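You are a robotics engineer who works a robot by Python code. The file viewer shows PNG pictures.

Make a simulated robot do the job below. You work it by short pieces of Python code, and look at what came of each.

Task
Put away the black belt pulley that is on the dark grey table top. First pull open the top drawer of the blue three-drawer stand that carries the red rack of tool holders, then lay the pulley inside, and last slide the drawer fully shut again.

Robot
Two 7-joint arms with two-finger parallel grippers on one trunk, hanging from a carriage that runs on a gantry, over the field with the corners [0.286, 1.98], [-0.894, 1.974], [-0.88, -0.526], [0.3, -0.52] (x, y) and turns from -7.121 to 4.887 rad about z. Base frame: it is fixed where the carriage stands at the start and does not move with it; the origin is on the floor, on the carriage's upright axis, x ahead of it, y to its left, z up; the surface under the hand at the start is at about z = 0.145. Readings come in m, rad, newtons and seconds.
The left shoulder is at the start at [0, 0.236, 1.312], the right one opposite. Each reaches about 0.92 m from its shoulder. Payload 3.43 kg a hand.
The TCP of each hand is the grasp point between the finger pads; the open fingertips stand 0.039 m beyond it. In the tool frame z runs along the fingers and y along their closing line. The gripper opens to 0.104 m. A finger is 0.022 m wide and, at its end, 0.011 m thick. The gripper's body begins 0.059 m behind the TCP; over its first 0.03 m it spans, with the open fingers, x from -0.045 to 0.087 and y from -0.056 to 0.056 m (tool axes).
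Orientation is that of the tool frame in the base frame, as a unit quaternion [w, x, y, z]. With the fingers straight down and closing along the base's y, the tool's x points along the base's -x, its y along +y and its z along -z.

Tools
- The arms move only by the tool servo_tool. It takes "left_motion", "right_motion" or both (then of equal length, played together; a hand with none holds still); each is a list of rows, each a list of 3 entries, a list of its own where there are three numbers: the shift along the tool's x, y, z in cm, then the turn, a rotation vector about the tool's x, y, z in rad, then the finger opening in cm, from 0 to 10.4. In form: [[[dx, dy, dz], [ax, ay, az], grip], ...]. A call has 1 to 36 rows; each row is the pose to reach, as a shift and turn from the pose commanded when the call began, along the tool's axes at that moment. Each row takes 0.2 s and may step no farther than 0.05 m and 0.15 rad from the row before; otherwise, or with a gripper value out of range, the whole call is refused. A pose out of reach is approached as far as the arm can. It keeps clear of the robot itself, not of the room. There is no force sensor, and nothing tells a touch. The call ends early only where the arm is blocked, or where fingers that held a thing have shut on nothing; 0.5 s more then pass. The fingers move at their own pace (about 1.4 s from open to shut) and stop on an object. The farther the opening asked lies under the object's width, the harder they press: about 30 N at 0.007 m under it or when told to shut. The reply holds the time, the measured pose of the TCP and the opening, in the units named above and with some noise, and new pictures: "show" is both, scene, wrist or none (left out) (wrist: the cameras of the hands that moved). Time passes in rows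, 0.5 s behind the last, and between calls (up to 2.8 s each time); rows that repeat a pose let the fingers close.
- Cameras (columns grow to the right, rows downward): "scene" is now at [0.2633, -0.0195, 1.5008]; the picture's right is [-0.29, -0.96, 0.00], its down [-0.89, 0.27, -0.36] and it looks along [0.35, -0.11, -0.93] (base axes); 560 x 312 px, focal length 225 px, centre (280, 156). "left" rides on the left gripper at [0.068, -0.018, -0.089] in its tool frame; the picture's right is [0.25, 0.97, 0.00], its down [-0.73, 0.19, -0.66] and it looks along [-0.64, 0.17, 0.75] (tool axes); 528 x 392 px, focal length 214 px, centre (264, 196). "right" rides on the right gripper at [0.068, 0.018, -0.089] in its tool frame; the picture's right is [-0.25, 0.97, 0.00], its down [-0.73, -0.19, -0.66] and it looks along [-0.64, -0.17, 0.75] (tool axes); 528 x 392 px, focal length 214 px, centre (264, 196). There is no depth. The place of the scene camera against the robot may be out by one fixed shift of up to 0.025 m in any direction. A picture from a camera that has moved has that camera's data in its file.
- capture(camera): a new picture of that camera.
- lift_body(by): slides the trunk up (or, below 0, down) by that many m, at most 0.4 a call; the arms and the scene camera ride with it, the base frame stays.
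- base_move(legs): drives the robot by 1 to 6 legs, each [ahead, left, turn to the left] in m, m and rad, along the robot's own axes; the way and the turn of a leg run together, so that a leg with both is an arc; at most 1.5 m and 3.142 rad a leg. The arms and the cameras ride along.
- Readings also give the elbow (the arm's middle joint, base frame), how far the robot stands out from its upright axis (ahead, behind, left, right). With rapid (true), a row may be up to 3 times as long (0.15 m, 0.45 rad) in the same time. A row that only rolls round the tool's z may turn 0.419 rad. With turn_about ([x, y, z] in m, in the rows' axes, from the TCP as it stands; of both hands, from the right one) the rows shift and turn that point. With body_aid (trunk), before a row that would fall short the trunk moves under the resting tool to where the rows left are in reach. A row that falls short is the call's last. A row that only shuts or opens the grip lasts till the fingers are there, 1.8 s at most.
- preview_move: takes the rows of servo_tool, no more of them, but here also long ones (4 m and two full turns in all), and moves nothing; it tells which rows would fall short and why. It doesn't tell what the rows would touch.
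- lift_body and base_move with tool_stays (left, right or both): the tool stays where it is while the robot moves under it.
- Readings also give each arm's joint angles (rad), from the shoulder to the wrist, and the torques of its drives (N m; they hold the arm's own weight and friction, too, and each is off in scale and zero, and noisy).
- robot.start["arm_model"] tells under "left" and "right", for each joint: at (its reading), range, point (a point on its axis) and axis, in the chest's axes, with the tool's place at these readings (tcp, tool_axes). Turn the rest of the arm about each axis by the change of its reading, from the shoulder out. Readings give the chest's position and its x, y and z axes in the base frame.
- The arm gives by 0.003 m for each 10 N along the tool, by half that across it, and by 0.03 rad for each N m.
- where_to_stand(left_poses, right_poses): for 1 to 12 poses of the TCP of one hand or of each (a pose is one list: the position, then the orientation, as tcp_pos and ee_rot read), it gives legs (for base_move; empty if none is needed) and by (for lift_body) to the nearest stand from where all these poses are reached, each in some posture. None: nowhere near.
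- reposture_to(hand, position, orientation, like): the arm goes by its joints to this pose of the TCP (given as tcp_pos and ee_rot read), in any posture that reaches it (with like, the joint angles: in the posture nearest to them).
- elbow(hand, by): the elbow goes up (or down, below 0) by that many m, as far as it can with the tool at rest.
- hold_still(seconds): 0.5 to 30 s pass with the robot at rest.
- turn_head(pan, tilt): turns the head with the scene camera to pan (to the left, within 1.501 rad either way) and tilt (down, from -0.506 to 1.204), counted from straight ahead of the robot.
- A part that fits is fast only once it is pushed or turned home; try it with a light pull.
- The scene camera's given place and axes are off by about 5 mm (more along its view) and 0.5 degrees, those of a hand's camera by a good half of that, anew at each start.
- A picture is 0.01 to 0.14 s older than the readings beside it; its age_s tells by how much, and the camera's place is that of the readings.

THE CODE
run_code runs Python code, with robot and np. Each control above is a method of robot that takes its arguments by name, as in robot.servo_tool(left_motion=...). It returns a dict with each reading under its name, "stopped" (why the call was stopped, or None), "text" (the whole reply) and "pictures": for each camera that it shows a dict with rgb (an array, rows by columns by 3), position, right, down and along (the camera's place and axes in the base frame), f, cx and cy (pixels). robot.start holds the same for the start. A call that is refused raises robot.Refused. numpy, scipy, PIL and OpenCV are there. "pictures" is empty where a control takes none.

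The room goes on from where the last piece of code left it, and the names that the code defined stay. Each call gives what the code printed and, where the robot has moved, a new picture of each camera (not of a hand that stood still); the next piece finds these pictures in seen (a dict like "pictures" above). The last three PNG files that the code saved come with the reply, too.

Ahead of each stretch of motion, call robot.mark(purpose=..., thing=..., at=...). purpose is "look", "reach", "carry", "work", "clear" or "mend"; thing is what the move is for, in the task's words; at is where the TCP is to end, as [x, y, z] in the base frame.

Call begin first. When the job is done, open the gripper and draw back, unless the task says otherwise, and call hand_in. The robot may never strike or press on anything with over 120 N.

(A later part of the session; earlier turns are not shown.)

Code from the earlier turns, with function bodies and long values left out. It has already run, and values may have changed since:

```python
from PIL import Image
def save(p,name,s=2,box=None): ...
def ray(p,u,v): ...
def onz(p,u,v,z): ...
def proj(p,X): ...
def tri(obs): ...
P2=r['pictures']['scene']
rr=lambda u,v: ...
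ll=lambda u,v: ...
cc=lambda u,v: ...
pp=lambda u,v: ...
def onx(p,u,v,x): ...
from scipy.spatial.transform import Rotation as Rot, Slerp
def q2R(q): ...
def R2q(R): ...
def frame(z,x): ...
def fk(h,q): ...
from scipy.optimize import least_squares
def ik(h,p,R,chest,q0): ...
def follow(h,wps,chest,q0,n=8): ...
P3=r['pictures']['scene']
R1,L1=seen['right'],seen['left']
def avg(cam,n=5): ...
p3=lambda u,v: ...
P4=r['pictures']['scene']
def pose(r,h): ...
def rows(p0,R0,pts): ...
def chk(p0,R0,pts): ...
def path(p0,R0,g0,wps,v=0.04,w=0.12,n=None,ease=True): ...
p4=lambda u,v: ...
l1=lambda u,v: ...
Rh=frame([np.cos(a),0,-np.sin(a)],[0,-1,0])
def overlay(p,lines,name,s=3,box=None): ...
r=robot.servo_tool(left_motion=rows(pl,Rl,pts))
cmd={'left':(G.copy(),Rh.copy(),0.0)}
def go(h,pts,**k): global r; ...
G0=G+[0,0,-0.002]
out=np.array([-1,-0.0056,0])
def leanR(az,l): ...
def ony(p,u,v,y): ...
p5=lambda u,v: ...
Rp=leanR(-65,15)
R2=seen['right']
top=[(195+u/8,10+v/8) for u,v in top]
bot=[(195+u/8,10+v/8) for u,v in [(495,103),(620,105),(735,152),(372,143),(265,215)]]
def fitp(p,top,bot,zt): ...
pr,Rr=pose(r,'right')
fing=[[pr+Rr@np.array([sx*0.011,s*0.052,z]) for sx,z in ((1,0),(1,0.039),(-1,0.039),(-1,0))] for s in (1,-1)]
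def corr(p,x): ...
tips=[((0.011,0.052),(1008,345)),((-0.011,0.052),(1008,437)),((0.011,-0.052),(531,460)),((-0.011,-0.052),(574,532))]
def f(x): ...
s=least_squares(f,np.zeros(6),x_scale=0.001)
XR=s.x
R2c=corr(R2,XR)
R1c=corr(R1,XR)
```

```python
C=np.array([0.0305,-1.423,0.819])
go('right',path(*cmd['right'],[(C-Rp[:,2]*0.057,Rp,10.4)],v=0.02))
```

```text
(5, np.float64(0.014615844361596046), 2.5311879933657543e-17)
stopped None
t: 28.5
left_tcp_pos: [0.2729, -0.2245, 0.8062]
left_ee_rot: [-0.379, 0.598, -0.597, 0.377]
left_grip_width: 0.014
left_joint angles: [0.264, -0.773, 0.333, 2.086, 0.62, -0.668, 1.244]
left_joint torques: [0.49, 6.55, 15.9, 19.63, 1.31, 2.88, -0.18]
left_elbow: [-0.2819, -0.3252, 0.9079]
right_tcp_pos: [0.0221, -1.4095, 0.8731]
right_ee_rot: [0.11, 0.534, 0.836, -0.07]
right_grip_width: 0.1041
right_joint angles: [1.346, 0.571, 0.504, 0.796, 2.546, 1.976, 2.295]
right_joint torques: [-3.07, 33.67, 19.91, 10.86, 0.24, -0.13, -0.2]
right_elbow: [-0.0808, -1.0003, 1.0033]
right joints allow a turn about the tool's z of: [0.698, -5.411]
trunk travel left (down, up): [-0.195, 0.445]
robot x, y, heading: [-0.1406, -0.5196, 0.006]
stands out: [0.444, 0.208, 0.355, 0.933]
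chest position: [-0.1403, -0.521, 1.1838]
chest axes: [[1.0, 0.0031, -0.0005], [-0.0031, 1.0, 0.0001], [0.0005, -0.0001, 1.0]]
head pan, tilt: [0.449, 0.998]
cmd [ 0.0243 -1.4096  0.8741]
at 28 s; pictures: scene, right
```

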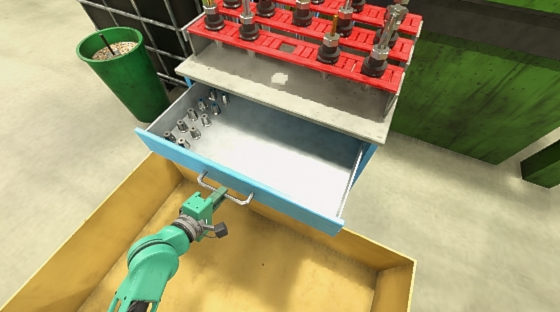

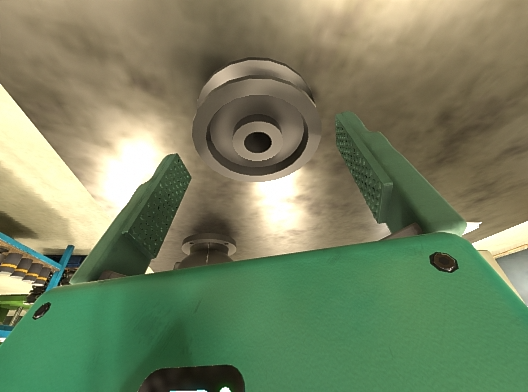

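```python
R3c=corr(seen['right'],XR)
def circ(c,rad,z): return [[c[0]+rad*np.cos(t),c[1]+rad*np.sin(t),z] for t in np.linspace(0,2*np.pi,60)]
overlay(R3c,[circ(C,0.0452,0.8243),circ(C,0.0452,0.80)],'a.png',6,(150,20,370,210))
```

```text
at 28 s; pictures: a.png
```

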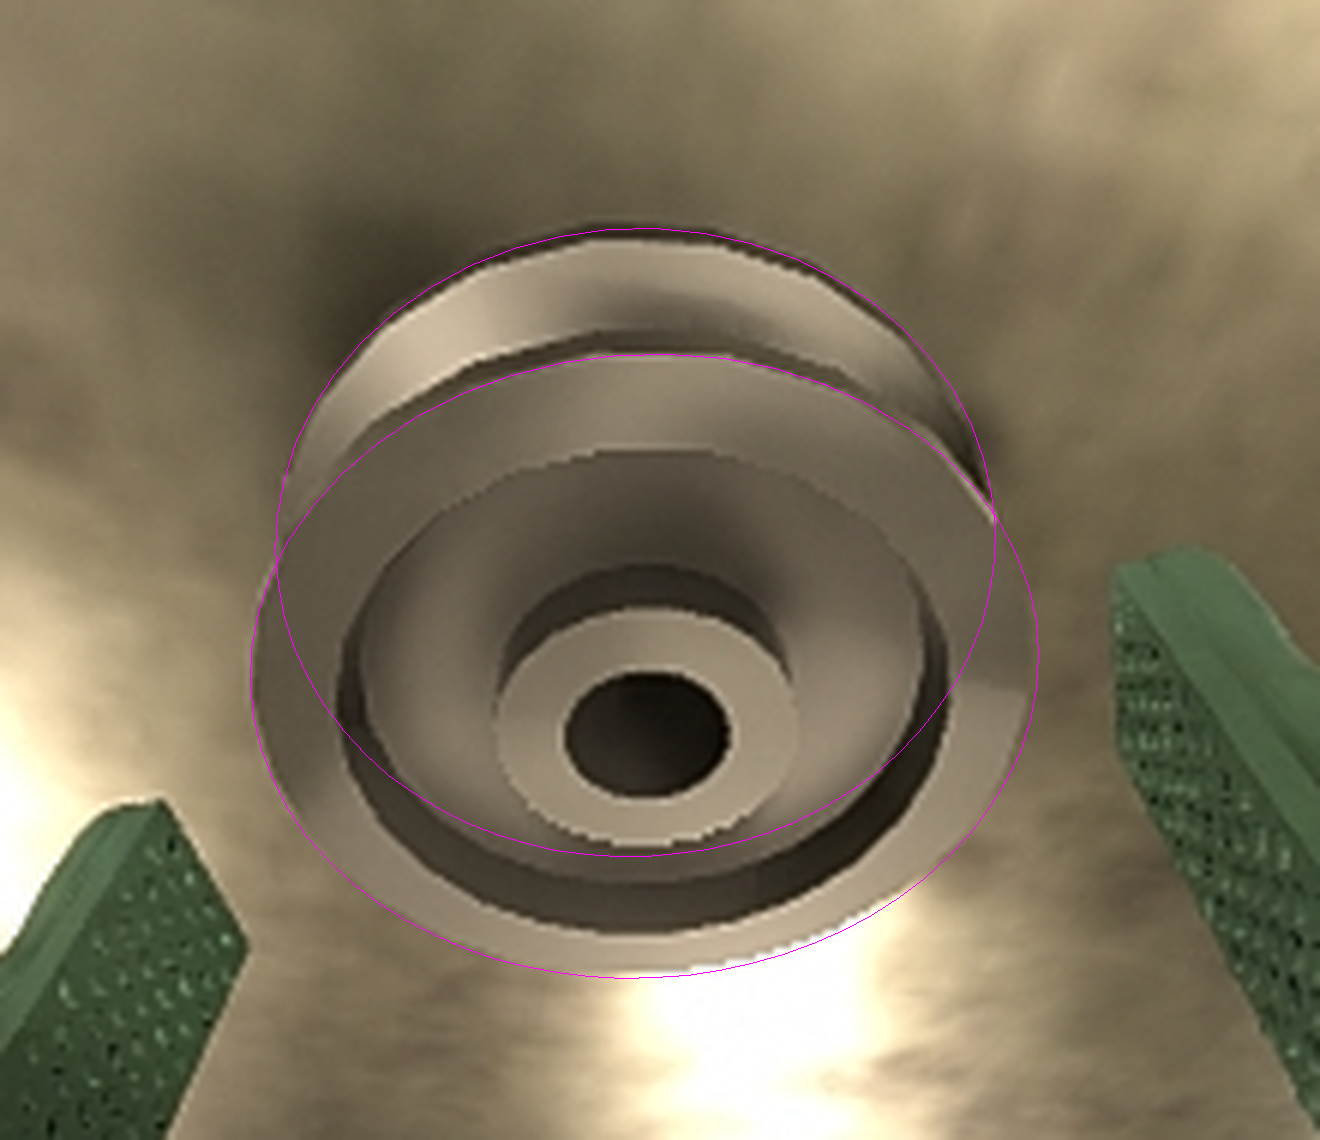

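```python
GP=C-Rp[:,2]*0.0245+[0.0015,0.0005,0.0012]
go('right',path(*cmd['right'],[(GP,Rp,10.4)],v=0.015)+[(GP,Rp,7.5)])
```

```text
(5, np.float64(0.010476900417036198), 1.0596560109858117e-17)
stopped None
t: 30.5
left_tcp_pos: [0.2727, -0.2245, 0.8062]
left_ee_rot: [-0.379, 0.598, -0.597, 0.377]
left_grip_width: 0.014
left_joint angles: [0.264, -0.773, 0.333, 2.086, 0.62, -0.668, 1.244]
left_joint torques: [-0.15, 6.97, 15.87, 19.28, 1.22, 2.85, -0.05]
left_elbow: [-0.2819, -0.3252, 0.9079]
right_tcp_pos: [0.0274, -1.4173, 0.8421]
right_ee_rot: [0.11, 0.534, 0.836, -0.069]
right_grip_width: 0.0894
right_joint angles: [1.342, 0.611, 0.428, 0.754, 2.602, 1.866, 2.351]
right_joint torques: [-3.15, 34.57, 20.15, 10.71, 0.1, 0.26, -0.27]
right_elbow: [-0.0833, -1.003, 1.0026]
right joints allow a turn about the tool's z of: [0.698, -5.411]
trunk travel left (down, up): [-0.195, 0.445]
robot x, y, heading: [-0.1406, -0.5196, 0.006]
stands out: [0.444, 0.208, 0.355, 0.937]
chest position: [-0.1404, -0.521, 1.1837]
chest axes: [[1.0, 0.0031, -0.0006], [-0.0031, 1.0, 0.0001], [0.0006, -0.0001, 1.0]]
head pan, tilt: [0.449, 0.998]
cmd [ 0.0293 -1.4168  0.8439]
at 31 s; pictures: scene, right
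```

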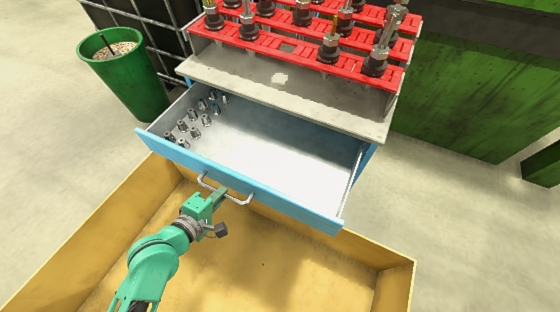

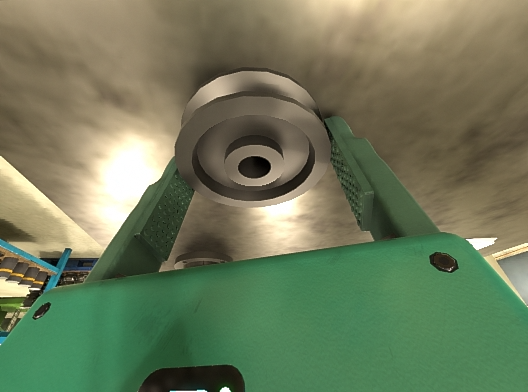

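```python
R4c=corr(seen['right'],XR);pg,Rg=pose(r,'right');tq0=r['right_joint torques']
Rd=leanR(45,15);D=np.array([0.476,-0.39,0.80])
robot.mark(purpose="carry", thing="black belt pulley", at=D.tolist())
go('right',path(*cmd['right'],[(GP+[0,0.002,0.03],Rp,7.5),(GP+[0.003,0.025,0.085],Rp,7.5)],v=0.022))
```

```text
(6, np.float64(0.020515995781731258), 0.0)
stopped None
t: 32.1
left_tcp_pos: [0.2726, -0.2245, 0.8063]
left_ee_rot: [-0.378, 0.598, -0.597, 0.378]
left_grip_width: 0.014
left_joint angles: [0.264, -0.773, 0.333, 2.086, 0.621, -0.67, 1.246]
left_joint torques: [0.79, 7.12, 16.27, 19.42, 1.18, 2.98, -0.22]
left_elbow: [-0.2819, -0.3252, 0.9079]
right_tcp_pos: [0.0302, -1.3917, 0.9285]
right_ee_rot: [0.109, 0.533, 0.836, -0.069]
right_grip_width: 0.0894
right_joint angles: [1.326, 0.532, 0.614, 0.85, 2.435, 2.168, 2.213]
right_joint torques: [-3.06, 37.94, 23.2, 12.82, 0.19, -0.18, -0.22]
right_elbow: [-0.077, -0.9947, 1.0103]
right joints allow a turn about the tool's z of: [0.698, -5.236]
trunk travel left (down, up): [-0.195, 0.445]
robot x, y, heading: [-0.1406, -0.5196, 0.006]
stands out: [0.444, 0.208, 0.355, 0.911]
chest position: [-0.1405, -0.5207, 1.1837]
chest axes: [[1.0, 0.003, -0.0006], [-0.003, 1.0, 0.0004], [0.0006, -0.0004, 1.0]]
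head pan, tilt: [0.449, 0.998]
cmd [ 0.0323 -1.3918  0.9289]
at 32 s; pictures: scene, right
```

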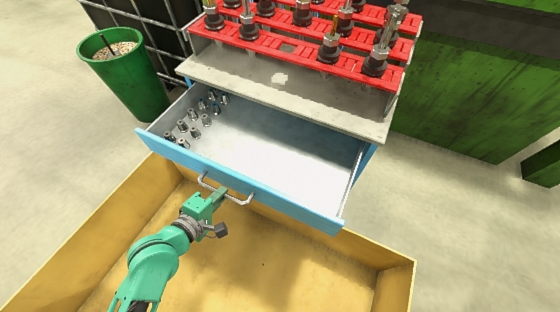

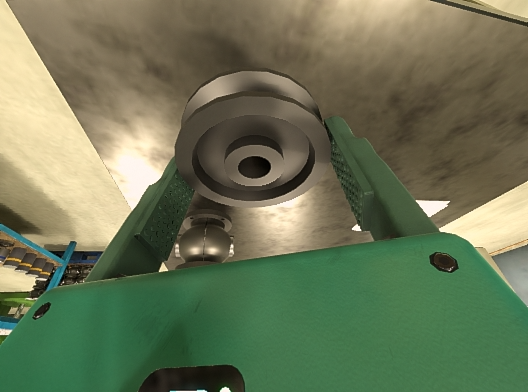

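```python
pts=path(*cmd['right'],[([0.23,-1.17,0.965],leanR(-42,15),7.5),([0.40,-0.80,0.97],leanR(2,15),7.5),([0.455,-0.53,0.96],leanR(32,15),7.5),([0.472,-0.392,0.925],Rd,7.5)],v=0.042)
print(robot.preview_move(right_motion=rows(*cmd['right'][:2],pts+[(D,Rd,7.5)]))['text'])
go('right',pts)
save(robot.capture(camera='scene')['pictures']['scene'],'a.png',2.5)
```

```text
every row is in reach
(29, np.float64(0.04119938175285389), 0.08111141546319)
stopped None
t: 38.4
left_tcp_pos: [0.2734, -0.224, 0.8059]
left_ee_rot: [-0.38, 0.598, -0.596, 0.376]
left_grip_width: 0.014
left_joint angles: [0.262, -0.759, 0.309, 2.101, 0.613, -0.67, 1.255]
left_joint torques: [0.1, 6.16, 15.44, 18.75, 0.88, 2.91, 0.05]
left_elbow: [-0.284, -0.3259, 0.9033]
right_tcp_pos: [0.4691, -0.3941, 0.9238]
right_ee_rot: [0.121, -0.376, 0.917, 0.049]
right_grip_width: 0.0894
right_joint angles: [-0.515, 0.866, 0.319, 0.695, 2.55, 1.991, 2.234]
right_joint torques: [-2.62, 41.79, 24.78, 14.9, 0.3, -0.11, -0.29]
right_elbow: [0.1116, -0.6125, 1.0559]
right joints allow a turn about the tool's z of: [0.698, -5.236]
trunk travel left (down, up): [-0.195, 0.445]
robot x, y, heading: [-0.1406, -0.5196, 0.006]
stands out: [0.663, 0.209, 0.354, 0.332]
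chest position: [-0.1414, -0.5223, 1.1846]
chest axes: [[1.0, 0.0031, -0.0009], [-0.0031, 1.0, 0.0], [0.0009, 0.0, 1.0]]
head pan, tilt: [0.449, 0.998]
cmd [ 0.472 -0.392  0.925]
at 38 s; pictures: scene, right, a.png
```

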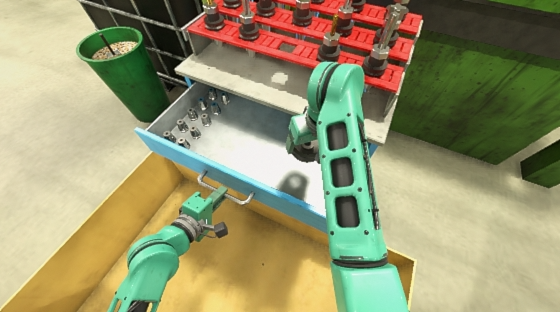

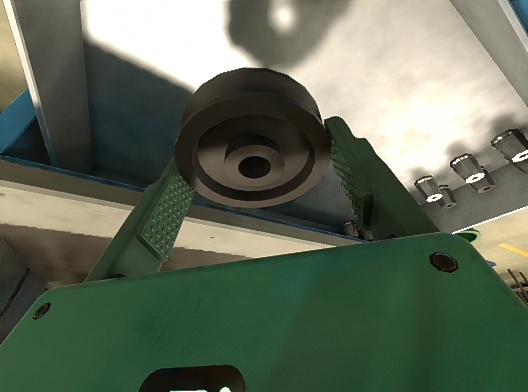

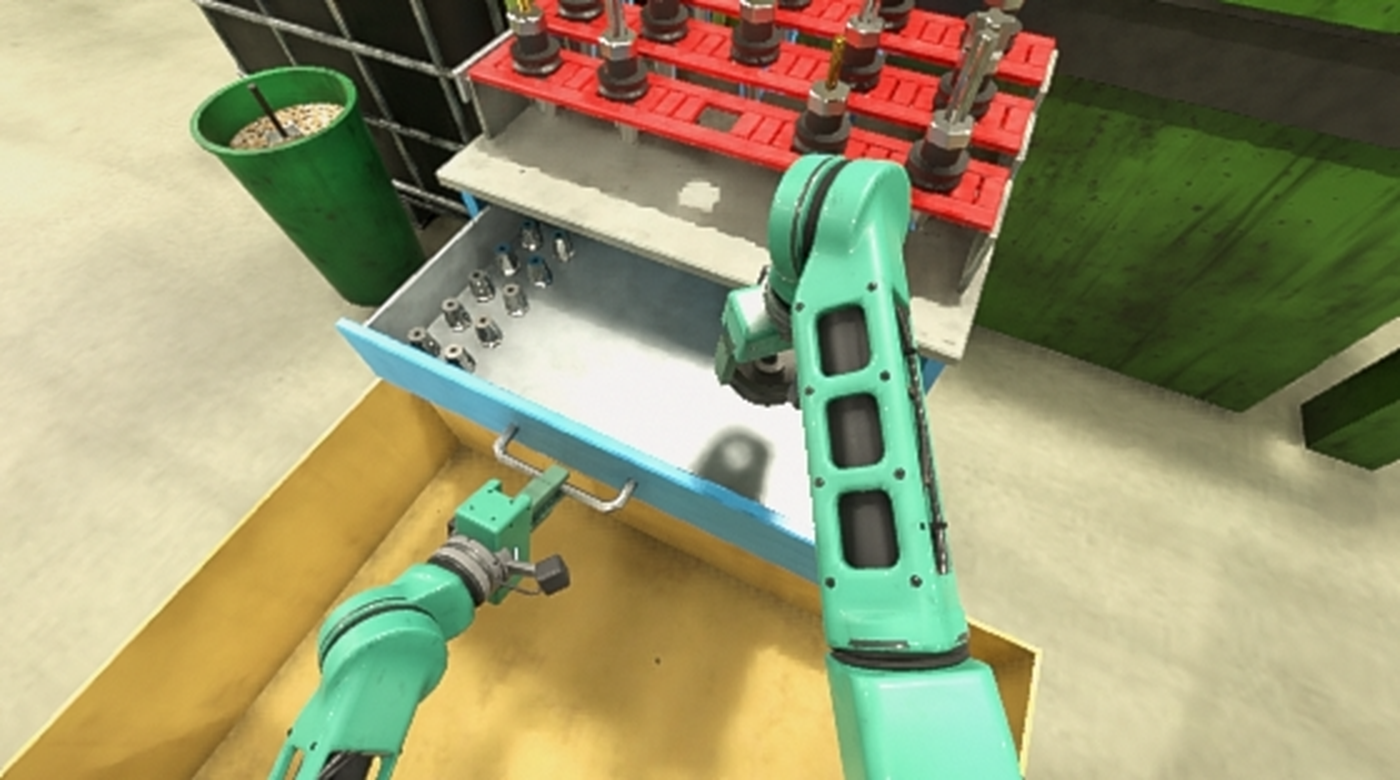

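```python
R5c=corr(seen['right'],XR)
save(R5c,'a.png',3)
for z in (0.745,0.755,0.765): print(z,'wall foot',onz(R5c,83,10,z),onz(R5c,92,160,z),'front foot',onz(R5c,453,4,z),onz(R5c,526,102,z))
for z in (0.83,0.84,0.85,0.86): print(z,'wall top',onz(R5c,15,5,z),onz(R5c,55,160,z),'front top',onz(R5c,498,2,z),onz(R5c,527,50,z))
```

```text
0.745 wall foot [ 0.519  -0.5298  0.745 ] [ 0.7279 -0.5314  0.745 ] front foot [ 0.3492 -0.2422  0.745 ] [ 0.3462 -0.0307  0.745 ]
0.755 wall foot [ 0.5139 -0.5262  0.755 ] [ 0.7144 -0.5277  0.755 ] front foot [ 0.351  -0.2502  0.755 ] [ 0.3481 -0.0472  0.755 ]
0.765 wall foot [ 0.5088 -0.5226  0.765 ] [ 0.7009 -0.524   0.765 ] front foot [ 0.3527 -0.2581  0.765 ] [ 0.35   -0.0637  0.765 ]
0.83 wall top [ 0.4912 -0.5303  0.83  ] [ 0.6287 -0.5308  0.83  ] front top [ 0.3492 -0.2859  0.83  ] [ 0.3483 -0.2309  0.83  ]
0.84 wall top [ 0.4851 -0.5247  0.84  ] [ 0.6142 -0.5252  0.84  ] front top [ 0.3519 -0.2953  0.84  ] [ 0.351  -0.2437  0.84  ]
0.85 wall top [ 0.4791 -0.5191  0.85  ] [ 0.5997 -0.5196  0.85  ] front top [ 0.3546 -0.3048  0.85  ] [ 0.3537 -0.2565  0.85  ]
0.86 wall top [ 0.473  -0.5136  0.86  ] [ 0.5852 -0.514   0.86  ] front top [ 0.3572 -0.3142  0.86  ] [ 0.3565 -0.2693  0.86  ]
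at 38 s; pictures: a.png
```

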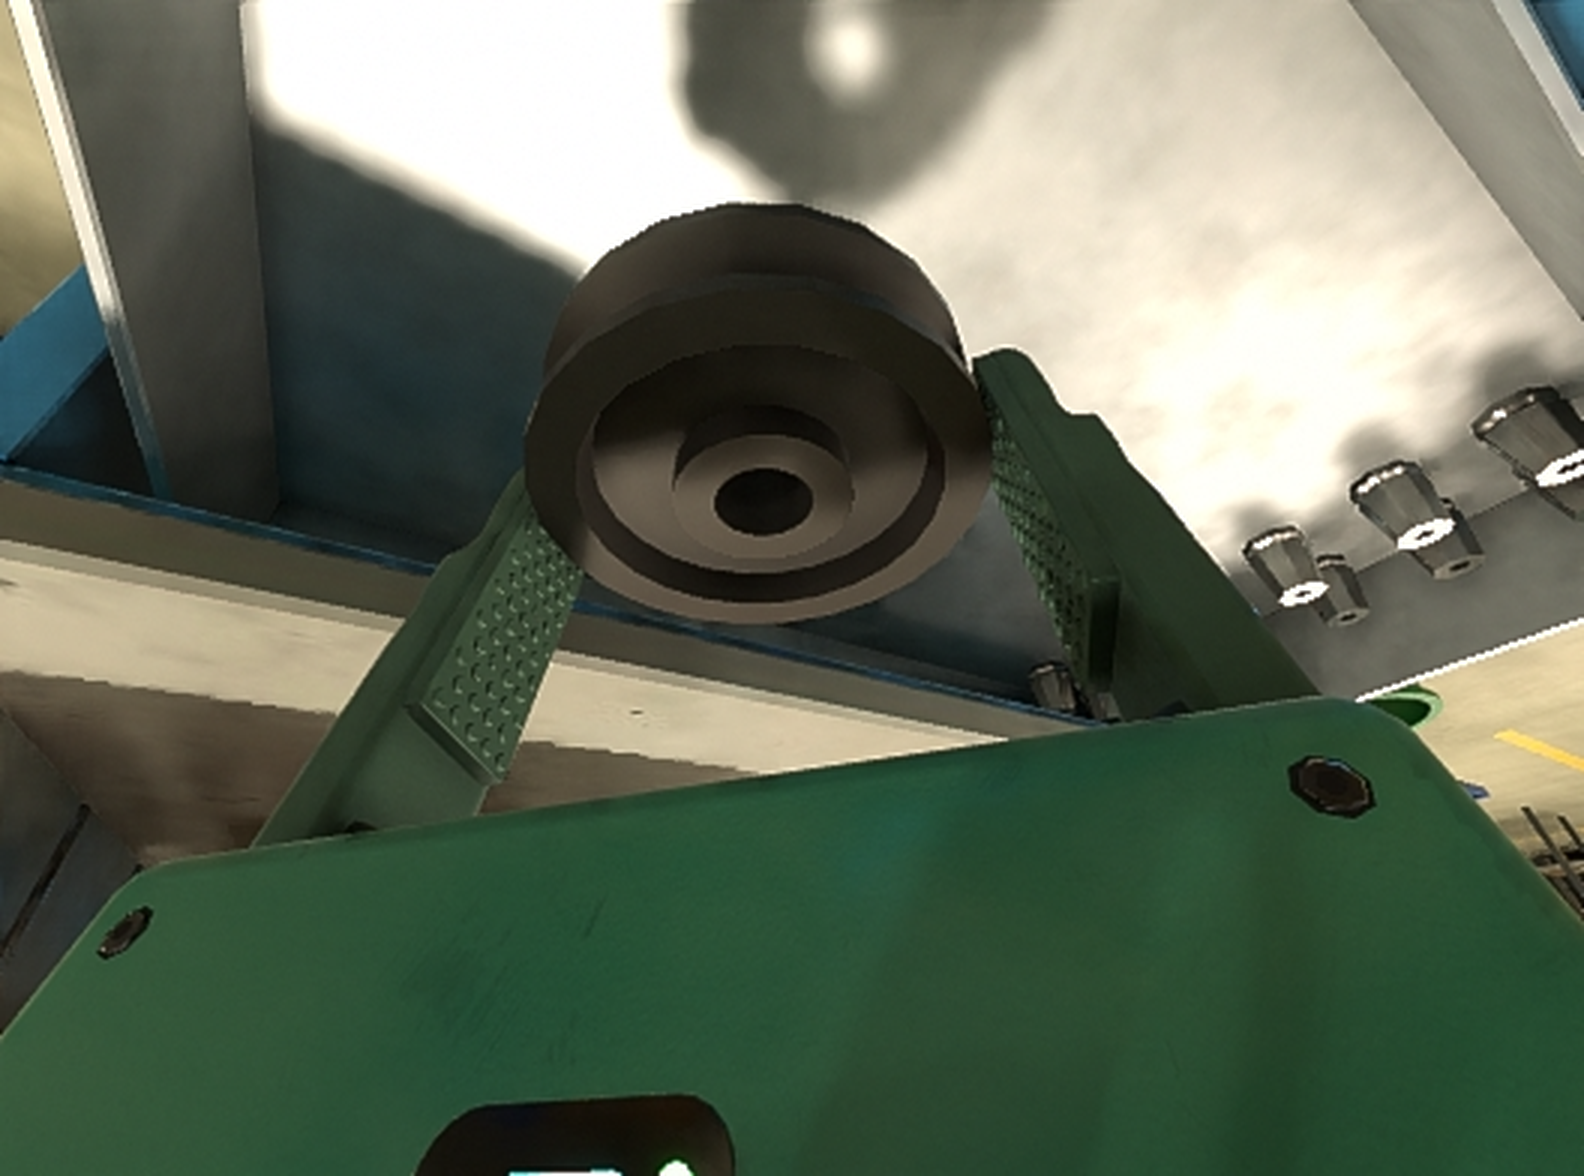

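```python
go('right',path(*cmd['right'],[([0.477,-0.388,0.822],Rd,7.5)],v=0.025))
R6c=corr(robot.capture(camera='right')['pictures']['right'],XR);save(R6c,'a.png',3)
```

```text
(6, np.float64(0.02345428118244365), 1.6342369691889922e-16)
stopped None
t: 40.7
left_tcp_pos: [0.2734, -0.224, 0.8059]
left_ee_rot: [-0.379, 0.599, -0.596, 0.377]
left_grip_width: 0.014
left_joint angles: [0.262, -0.759, 0.307, 2.101, 0.611, -0.67, 1.255]
left_joint torques: [0.05, 5.93, 15.44, 18.93, 0.94, 2.89, -0.02]
left_elbow: [-0.284, -0.3259, 0.9033]
right_tcp_pos: [0.4771, -0.3893, 0.8231]
right_ee_rot: [0.121, -0.376, 0.917, 0.049]
right_grip_width: 0.0894
right_joint angles: [-0.515, 0.911, 0.136, 0.606, 2.7, 1.679, 2.37]
right_joint torques: [-2.82, 42.52, 23.93, 13.99, 0.28, -0.22, -0.24]
right_elbow: [0.1054, -0.6157, 1.0387]
right joints allow a turn about the tool's z of: [0.524, -5.411]
trunk travel left (down, up): [-0.198, 0.442]
robot x, y, heading: [-0.1406, -0.5196, 0.006]
stands out: [0.67, 0.209, 0.354, 0.332]
chest position: [-0.1413, -0.5223, 1.1846]
chest axes: [[1.0, 0.0031, -0.0008], [-0.0031, 1.0, 0.0], [0.0008, 0.0, 1.0]]
head pan, tilt: [0.449, 0.998]
cmd [ 0.477 -0.388  0.822]
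at 41 s; pictures: scene, right, a.png
```

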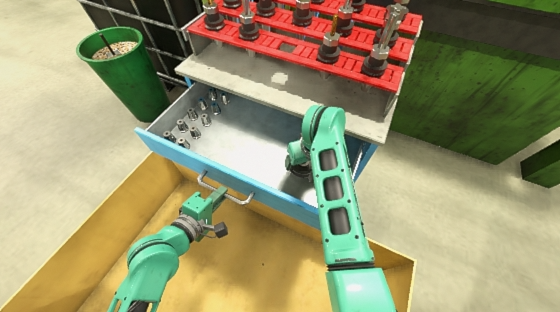

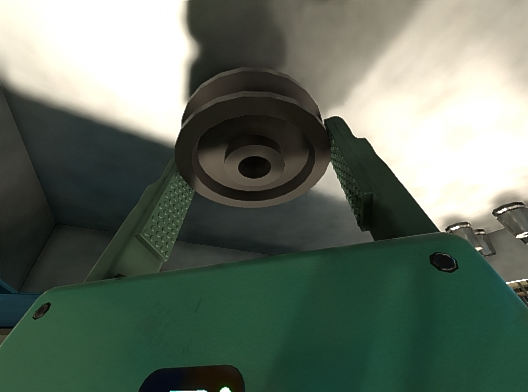

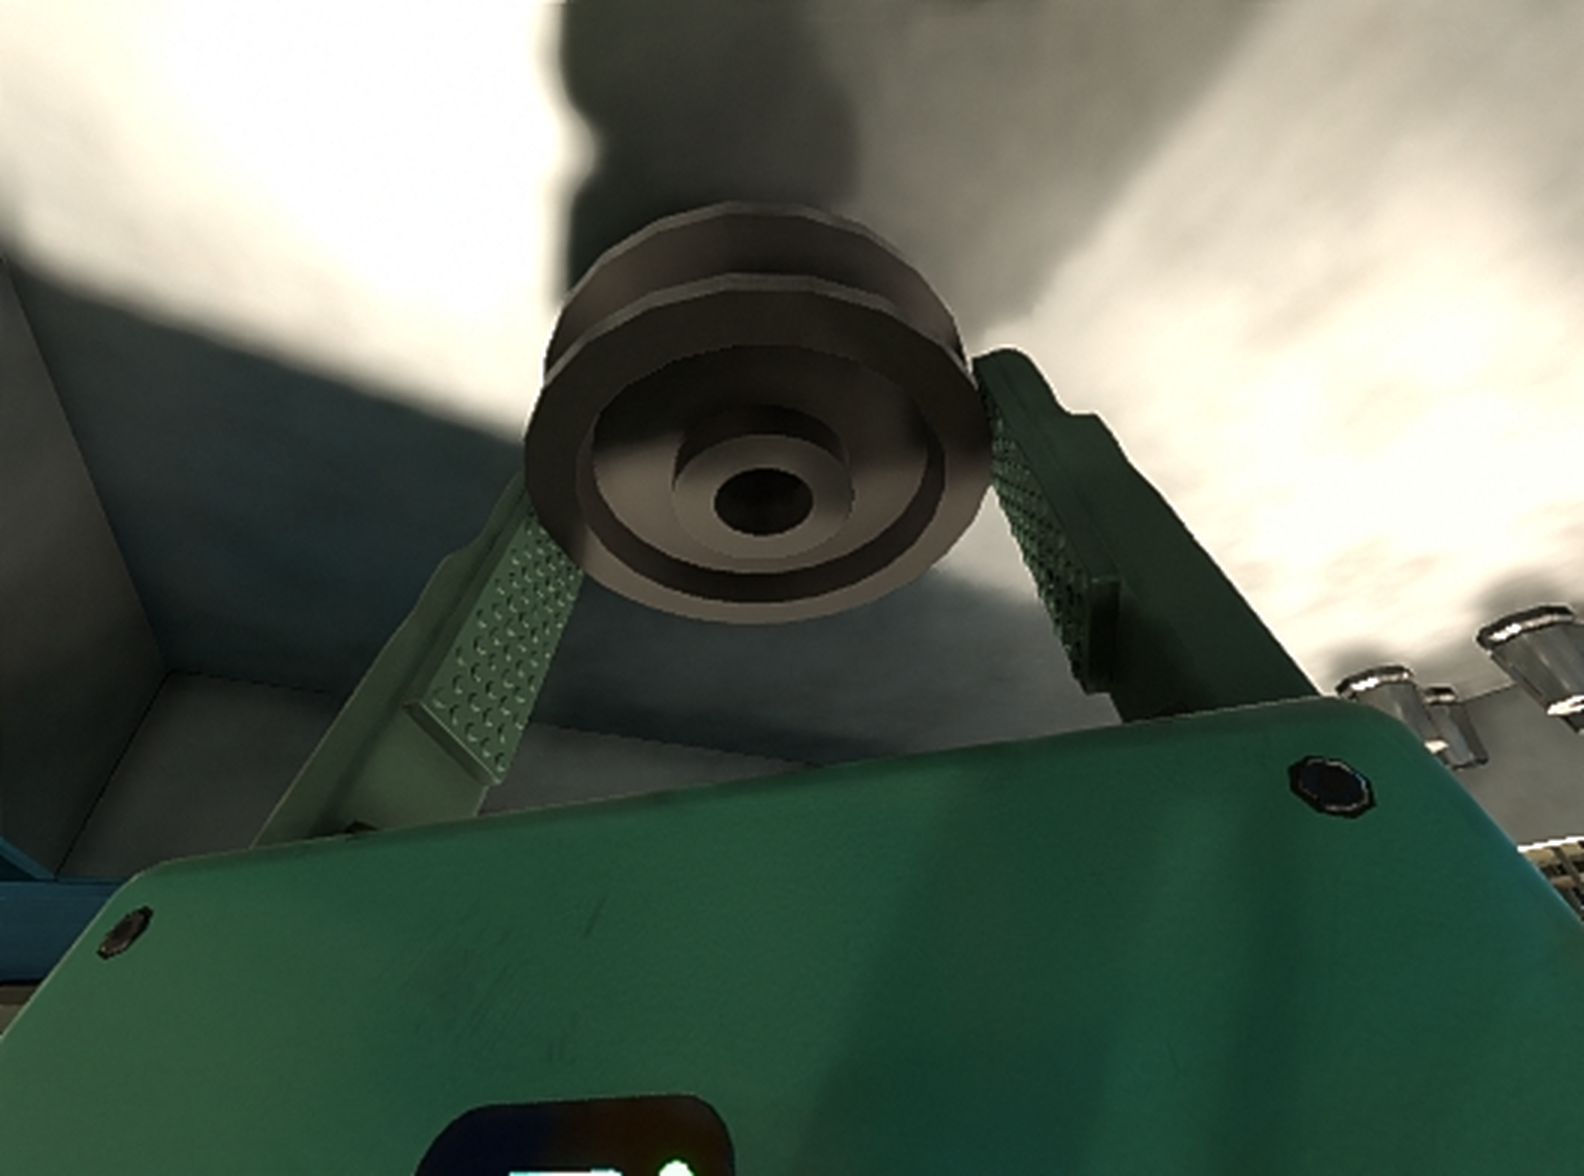

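```python
print(tri([(R5c,279/3,502/3),(R6c,169/3,671/3)]))
for z in (0.745,0.75,0.755,0.76): print(z,onz(R5c,252/3,160/3,z),onz(R5c,272/3,400/3,z),'|',onz(R6c,10/3,270/3,z),onz(R6c,120/3,545/3,z))
print(tri([(R5c,1390/3,470/3),(R6c,1378/3,672/3)]),tri([(R5c,1520/3,398/3),(R6c,1528/3,611/3)]))
```

```text
(array([ 0.7383, -0.5283,  0.7508]), [array([0.4, 0.2]), array([-0.5, -0.1])])
0.745 [ 0.5587 -0.5315  0.745 ] [ 0.6699 -0.5307  0.745 ] | [ 0.5474 -0.5326  0.745 ] [ 0.6537 -0.5319  0.745 ]
0.75 [ 0.5553 -0.5296  0.75  ] [ 0.6643 -0.5289  0.75  ] | [ 0.5424 -0.5292  0.75  ] [ 0.645  -0.5285  0.75  ]
0.755 [ 0.552  -0.5278  0.755 ] [ 0.6587 -0.527   0.755 ] | [ 0.5373 -0.5258  0.755 ] [ 0.6362 -0.5251  0.755 ]
0.76 [ 0.5486 -0.5259  0.76  ] [ 0.6531 -0.5252  0.76  ] | [ 0.5323 -0.5223  0.76  ] [ 0.6275 -0.5217  0.76  ]
(array([ 0.4453, -0.1378,  0.8125]), [array([-27.7,   1.6]), array([36.1,  3.6])]) (array([ 0.4053, -0.1129,  0.8013]), [array([-31.3,   5.1]), array([42. ,  0.1])])
at 41 s; pictures: none, as the robot has not moved
```

```python
go('right',path(*cmd['right'],[([0.477,-0.388,0.790],Rd,7.5)],v=0.01))
```

```text
(5, np.float64(0.00941176470588223), 1.509407594908583e-17)
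stopped None
t: 42.2
left_tcp_pos: [0.2734, -0.224, 0.8059]
left_ee_rot: [-0.379, 0.599, -0.596, 0.377]
left_grip_width: 0.014
left_joint angles: [0.262, -0.761, 0.307, 2.103, 0.613, -0.67, 1.253]
left_joint torques: [0.56, 6.59, 15.56, 18.62, 1.13, 2.8, -0.14]
left_elbow: [-0.2856, -0.3229, 0.9074]
right_tcp_pos: [0.4795, -0.388, 0.7991]
right_ee_rot: [0.122, -0.38, 0.916, 0.052]
right_grip_width: 0.0894
right_joint angles: [-0.515, 0.953, 0.073, 0.555, 2.749, 1.578, 2.398]
right_joint torques: [-2.79, 31.89, 16.12, 8.05, 0.14, -0.14, -0.12]
right_elbow: [0.1105, -0.6132, 1.0395]
right joints allow a turn about the tool's z of: [0.524, -5.411]
trunk travel left (down, up): [-0.198, 0.442]
robot x, y, heading: [-0.1406, -0.5196, 0.006]
stands out: [0.672, 0.209, 0.354, 0.332]
chest position: [-0.1399, -0.5222, 1.185]
chest axes: [[1.0, 0.0031, -0.0003], [-0.0031, 1.0, 0.0001], [0.0003, -0.0001, 1.0]]
head pan, tilt: [0.449, 0.998]
cmd [ 0.477 -0.388  0.79 ]
at 42 s; pictures: scene, right
```

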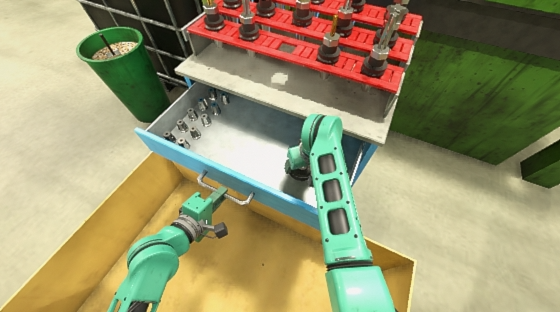

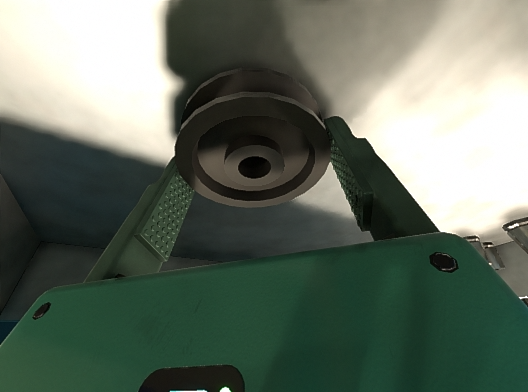

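```python
E=np.array([0.39,-0.54,0.98])
robot.mark(purpose="clear", thing="black belt pulley", at=E.tolist())
B=np.array([0.478,-0.3875,0.798])
pts=[(B,Rd,7.5),(B,Rd,10.4)]+path(B,Rd,10.4,[(B+[-0.002,-0.002,0.04],Rd,10.4),(B+[-0.012,-0.015,0.125],Rd,10.4),(E,leanR(32,15),10.4)],v=0.03)
go('right',pts)
save(robot.capture(camera='scene')['pictures']['scene'],'a.png',2.5)
```

```text
(14, np.float64(0.028877192272221165), 0.04506855398466258)
stopped None
t: 46.2
left_tcp_pos: [0.2734, -0.224, 0.806]
left_ee_rot: [-0.379, 0.598, -0.597, 0.377]
left_grip_width: 0.014
left_joint angles: [0.264, -0.759, 0.307, 2.101, 0.62, -0.674, 1.25]
left_joint torques: [-0.15, 6.8, 15.75, 18.77, 1.36, 2.73, -0.23]
left_elbow: [-0.2839, -0.3228, 0.906]
right_tcp_pos: [0.3899, -0.542, 0.9803]
right_ee_rot: [0.127, -0.274, 0.952, 0.039]
right_grip_width: 0.1042
right_joint angles: [-0.363, 0.244, 0.826, 1.171, 2.126, 2.615, 1.902]
right_joint torques: [-3.67, 27.71, 18.89, 9.15, 0.11, 0.13, -0.24]
right_elbow: [0.045, -0.6896, 0.983]
right joints allow a turn about the tool's z of: [1.222, -5.236]
trunk travel left (down, up): [-0.198, 0.442]
robot x, y, heading: [-0.1406, -0.5196, 0.006]
stands out: [0.58, 0.209, 0.355, 0.327]
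chest position: [-0.1402, -0.5222, 1.185]
chest axes: [[1.0, 0.003, -0.0006], [-0.003, 1.0, 0.0001], [0.0006, -0.0001, 1.0]]
head pan, tilt: [0.449, 0.998]
cmd [ 0.39 -0.54  0.98]
at 46 s; pictures: scene, right, a.png
```

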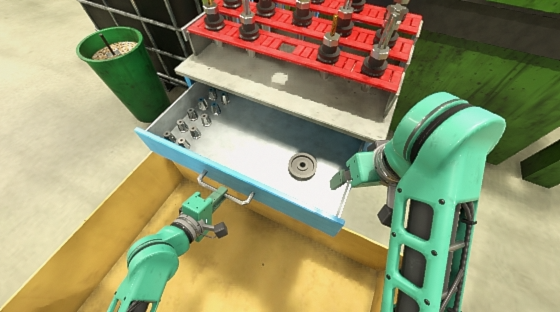

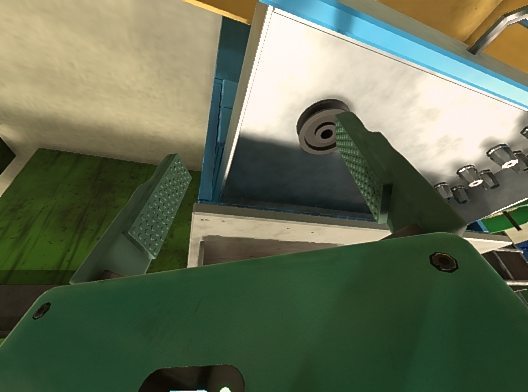

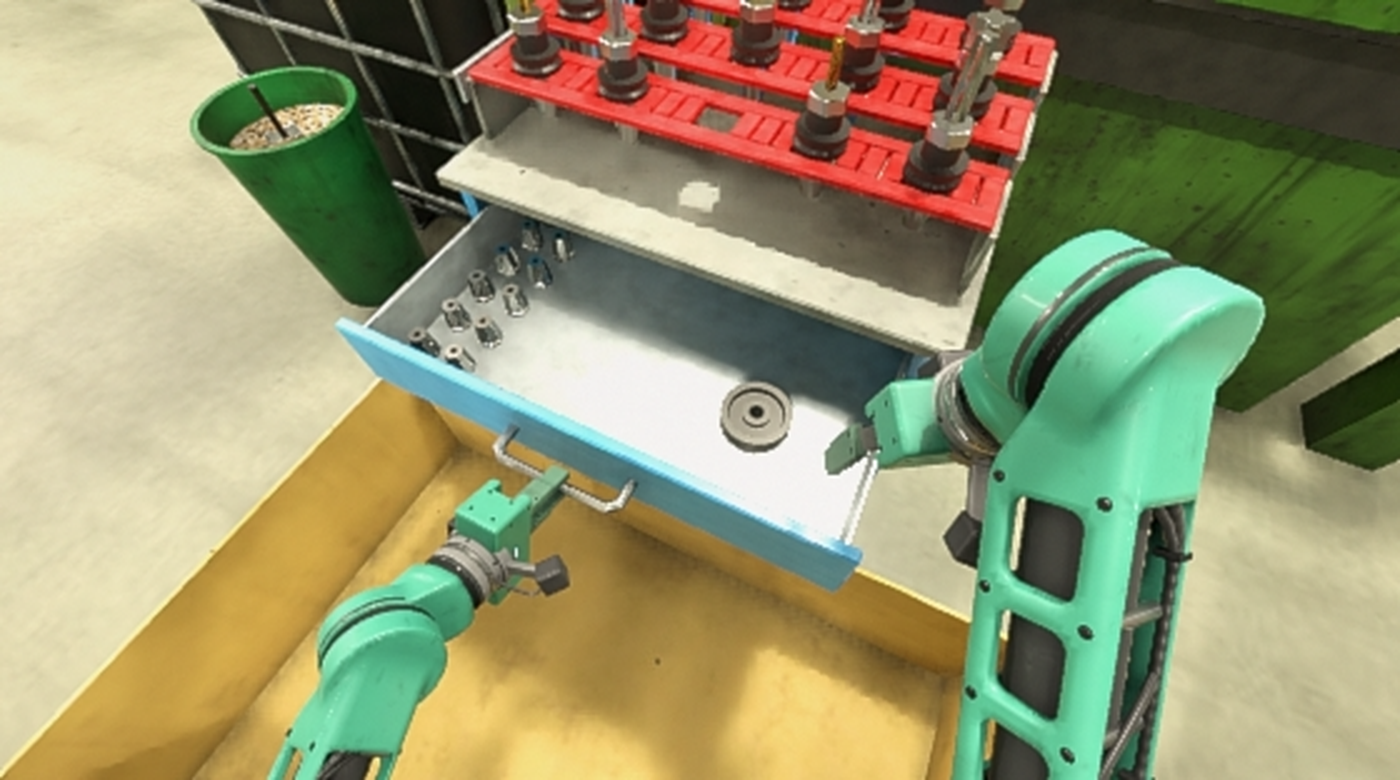

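```python
robot.mark(purpose="work", thing="top drawer (slide shut)", at=[0.524,-0.222,0.806])
pts=path(*cmd['left'],[(G0+out*0.012,Rh,0)],v=0.02)+[(G0+out*d,Rh,0.0) for d in (0.005,-0.001,-0.006)]
go('left',pts)
P6=avg('scene');save(P6,'a.png',5,(165,60,405,220));save(P4,'b.png',5,(165,60,405,220))
save(robot.capture(camera='right')['pictures']['right'],'c.png',5,(170,50,400,250))
```

```text
(17, np.float64(0.019193849339576175), 0.0)
stopped None
t: 49.9
left_tcp_pos: [0.5215, -0.223, 0.8056]
left_ee_rot: [-0.379, 0.598, -0.596, 0.378]
left_grip_width: 0.014
left_joint angles: [0.127, 0.031, 0.342, 1.33, 0.386, -0.679, 1.515]
left_joint torques: [1.91, 22.6, 20.8, 14.45, 0.24, 2.77, -0.12]
left_elbow: [-0.046, -0.2708, 0.8859]
right_tcp_pos: [0.3873, -0.5413, 0.9799]
right_ee_rot: [0.126, -0.274, 0.953, 0.038]
right_grip_width: 0.1042
right_joint angles: [-0.365, 0.246, 0.826, 1.171, 2.126, 2.615, 1.902]
right_joint torques: [-3.5, 26.53, 18.34, 9.71, 0.16, 0.07, -0.21]
right_elbow: [0.045, -0.6896, 0.983]
left joints allow a turn about the tool's z of: [4.538, -1.396]
trunk travel left (down, up): [-0.198, 0.442]
robot x, y, heading: [-0.1408, -0.5196, 0.006]
stands out: [0.692, 0.094, 0.348, 0.328]
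chest position: [-0.143, -0.5221, 1.1846]
chest axes: [[1.0, 0.0034, -0.0028], [-0.0034, 1.0, -0.0003], [0.0028, 0.0003, 1.0]]
head pan, tilt: [0.449, 0.998]
cmd [ 0.5284 -0.221   0.8063]
at 50 s; pictures: scene, left, a.png, b.png, c.png
```

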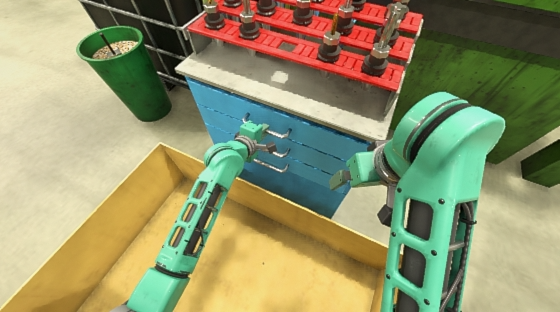

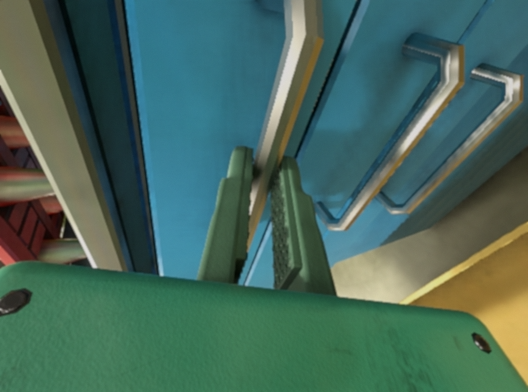

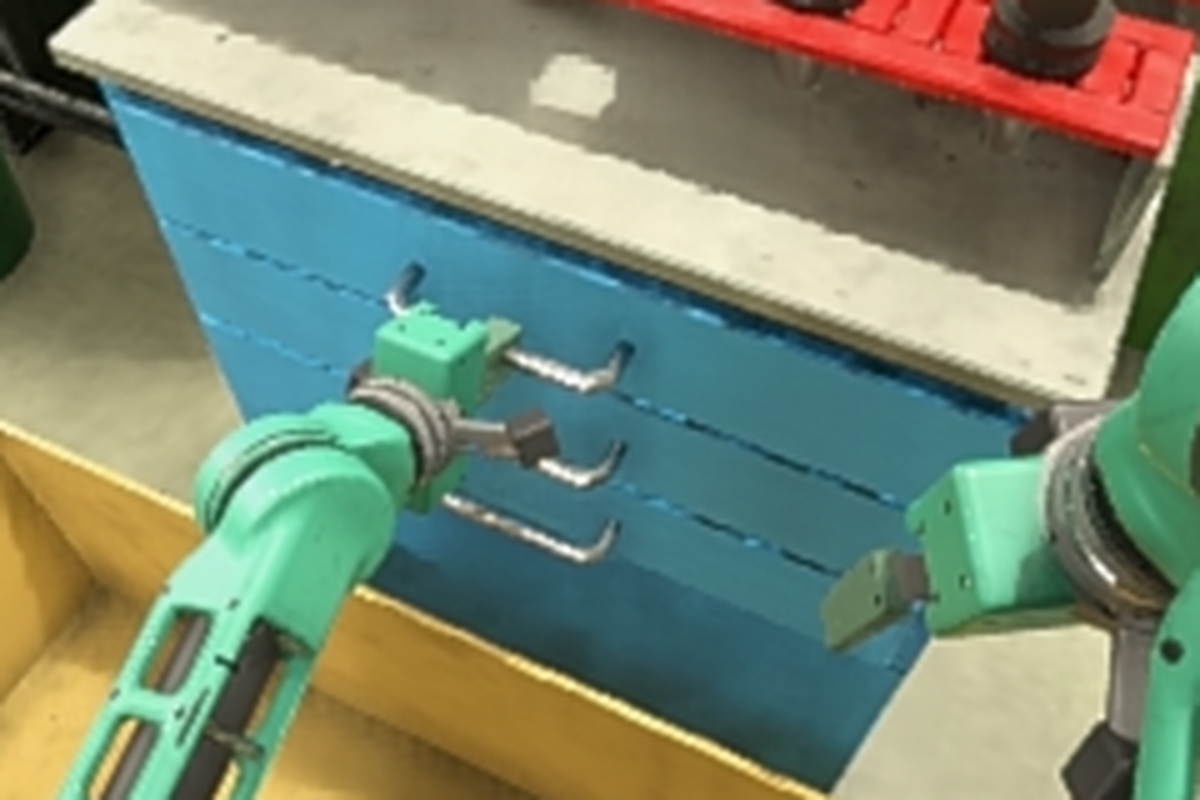

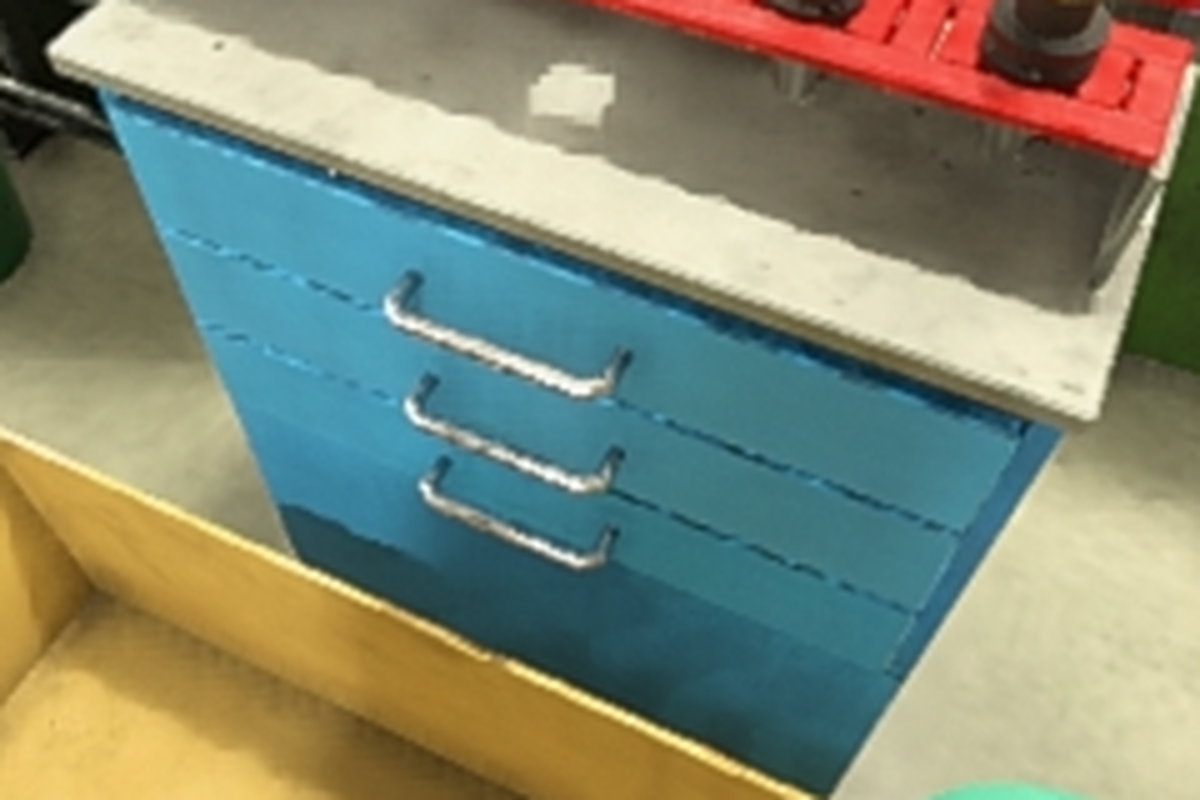

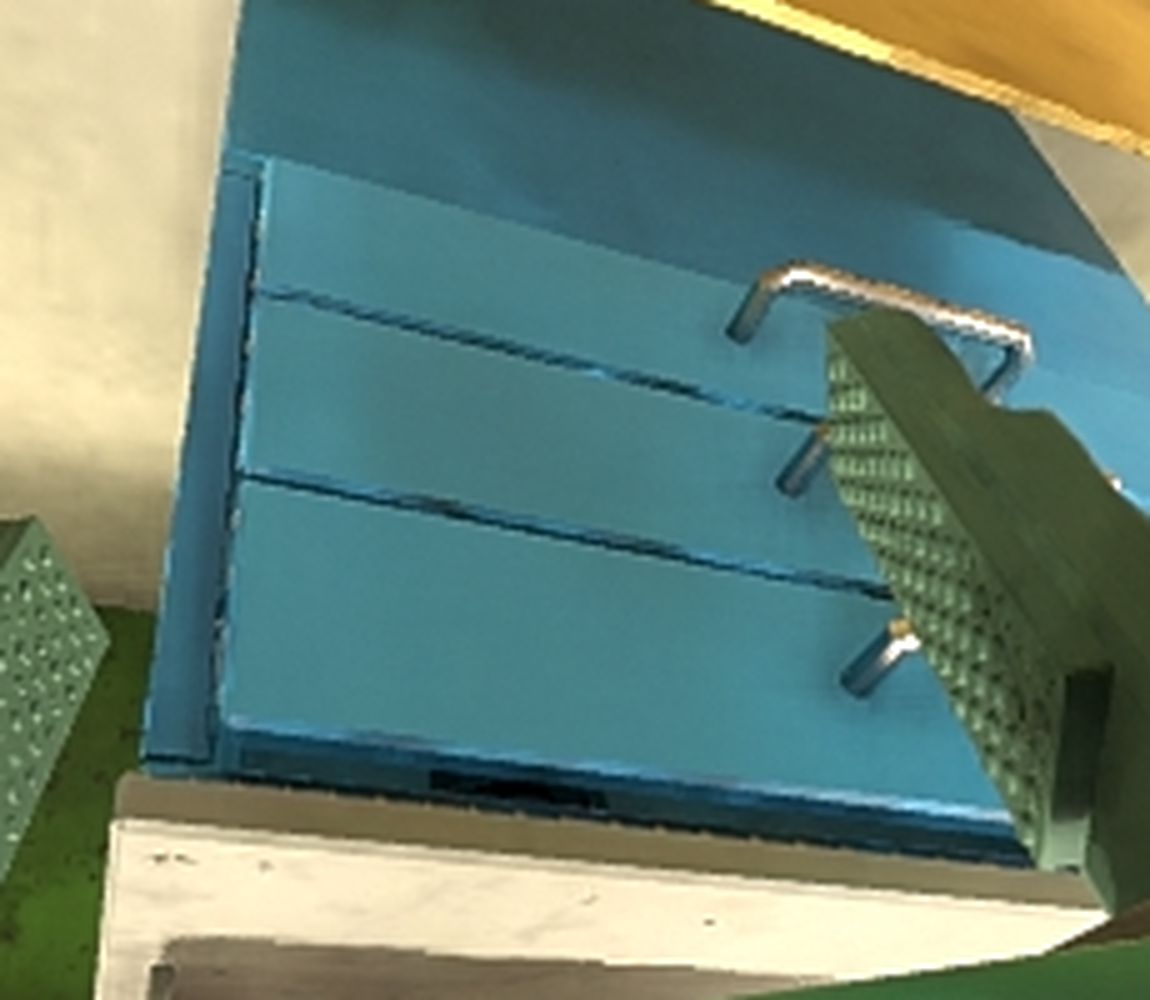

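```python
La=seen['left']
go('left',[(G0+out*d,Rh,0.0) for d in (-0.009,-0.012)])
Lb=robot.capture(camera='left')['pictures']['left']
im=np.concatenate([np.asarray(La['rgb'])[:240,260:],np.asarray(Lb['rgb'])[:240,260:]],1)
Image.fromarray(im.astype(np.uint8)).resize((536*3,720),Image.LANCZOS).save('a.png')
```

```text
(2, np.float64(0.003000047039631215), 0.0)
stopped None
t: 50.6
left_tcp_pos: [0.5216, -0.223, 0.8056]
left_ee_rot: [-0.378, 0.599, -0.597, 0.377]
left_grip_width: 0.014
left_joint angles: [0.127, 0.04, 0.344, 1.323, 0.386, -0.684, 1.518]
left_joint torques: [0.1, 22.96, 20.48, 14.0, 0.31, 3.11, -0.11]
left_elbow: [-0.0395, -0.2738, 0.8871]
right_tcp_pos: [0.3849, -0.5409, 0.9784]
right_ee_rot: [0.125, -0.275, 0.953, 0.04]
right_grip_width: 0.1042
right_joint angles: [-0.363, 0.246, 0.826, 1.171, 2.126, 2.615, 1.902]
right_joint torques: [-3.14, 26.36, 18.69, 9.5, 0.17, 0.06, -0.16]
right_elbow: [0.045, -0.6896, 0.983]
left joints allow a turn about the tool's z of: [4.538, -1.396]
trunk travel left (down, up): [-0.198, 0.442]
robot x, y, heading: [-0.1408, -0.5196, 0.006]
stands out: [0.692, 0.096, 0.348, 0.327]
chest position: [-0.1455, -0.5207, 1.1846]
chest axes: [[1.0, 0.0034, -0.0042], [-0.0034, 1.0, 0.0], [0.0042, 0.0, 1.0]]
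head pan, tilt: [0.449, 0.998]
cmd [ 0.5344 -0.2209  0.8063]
at 51 s; pictures: scene, a.png
```

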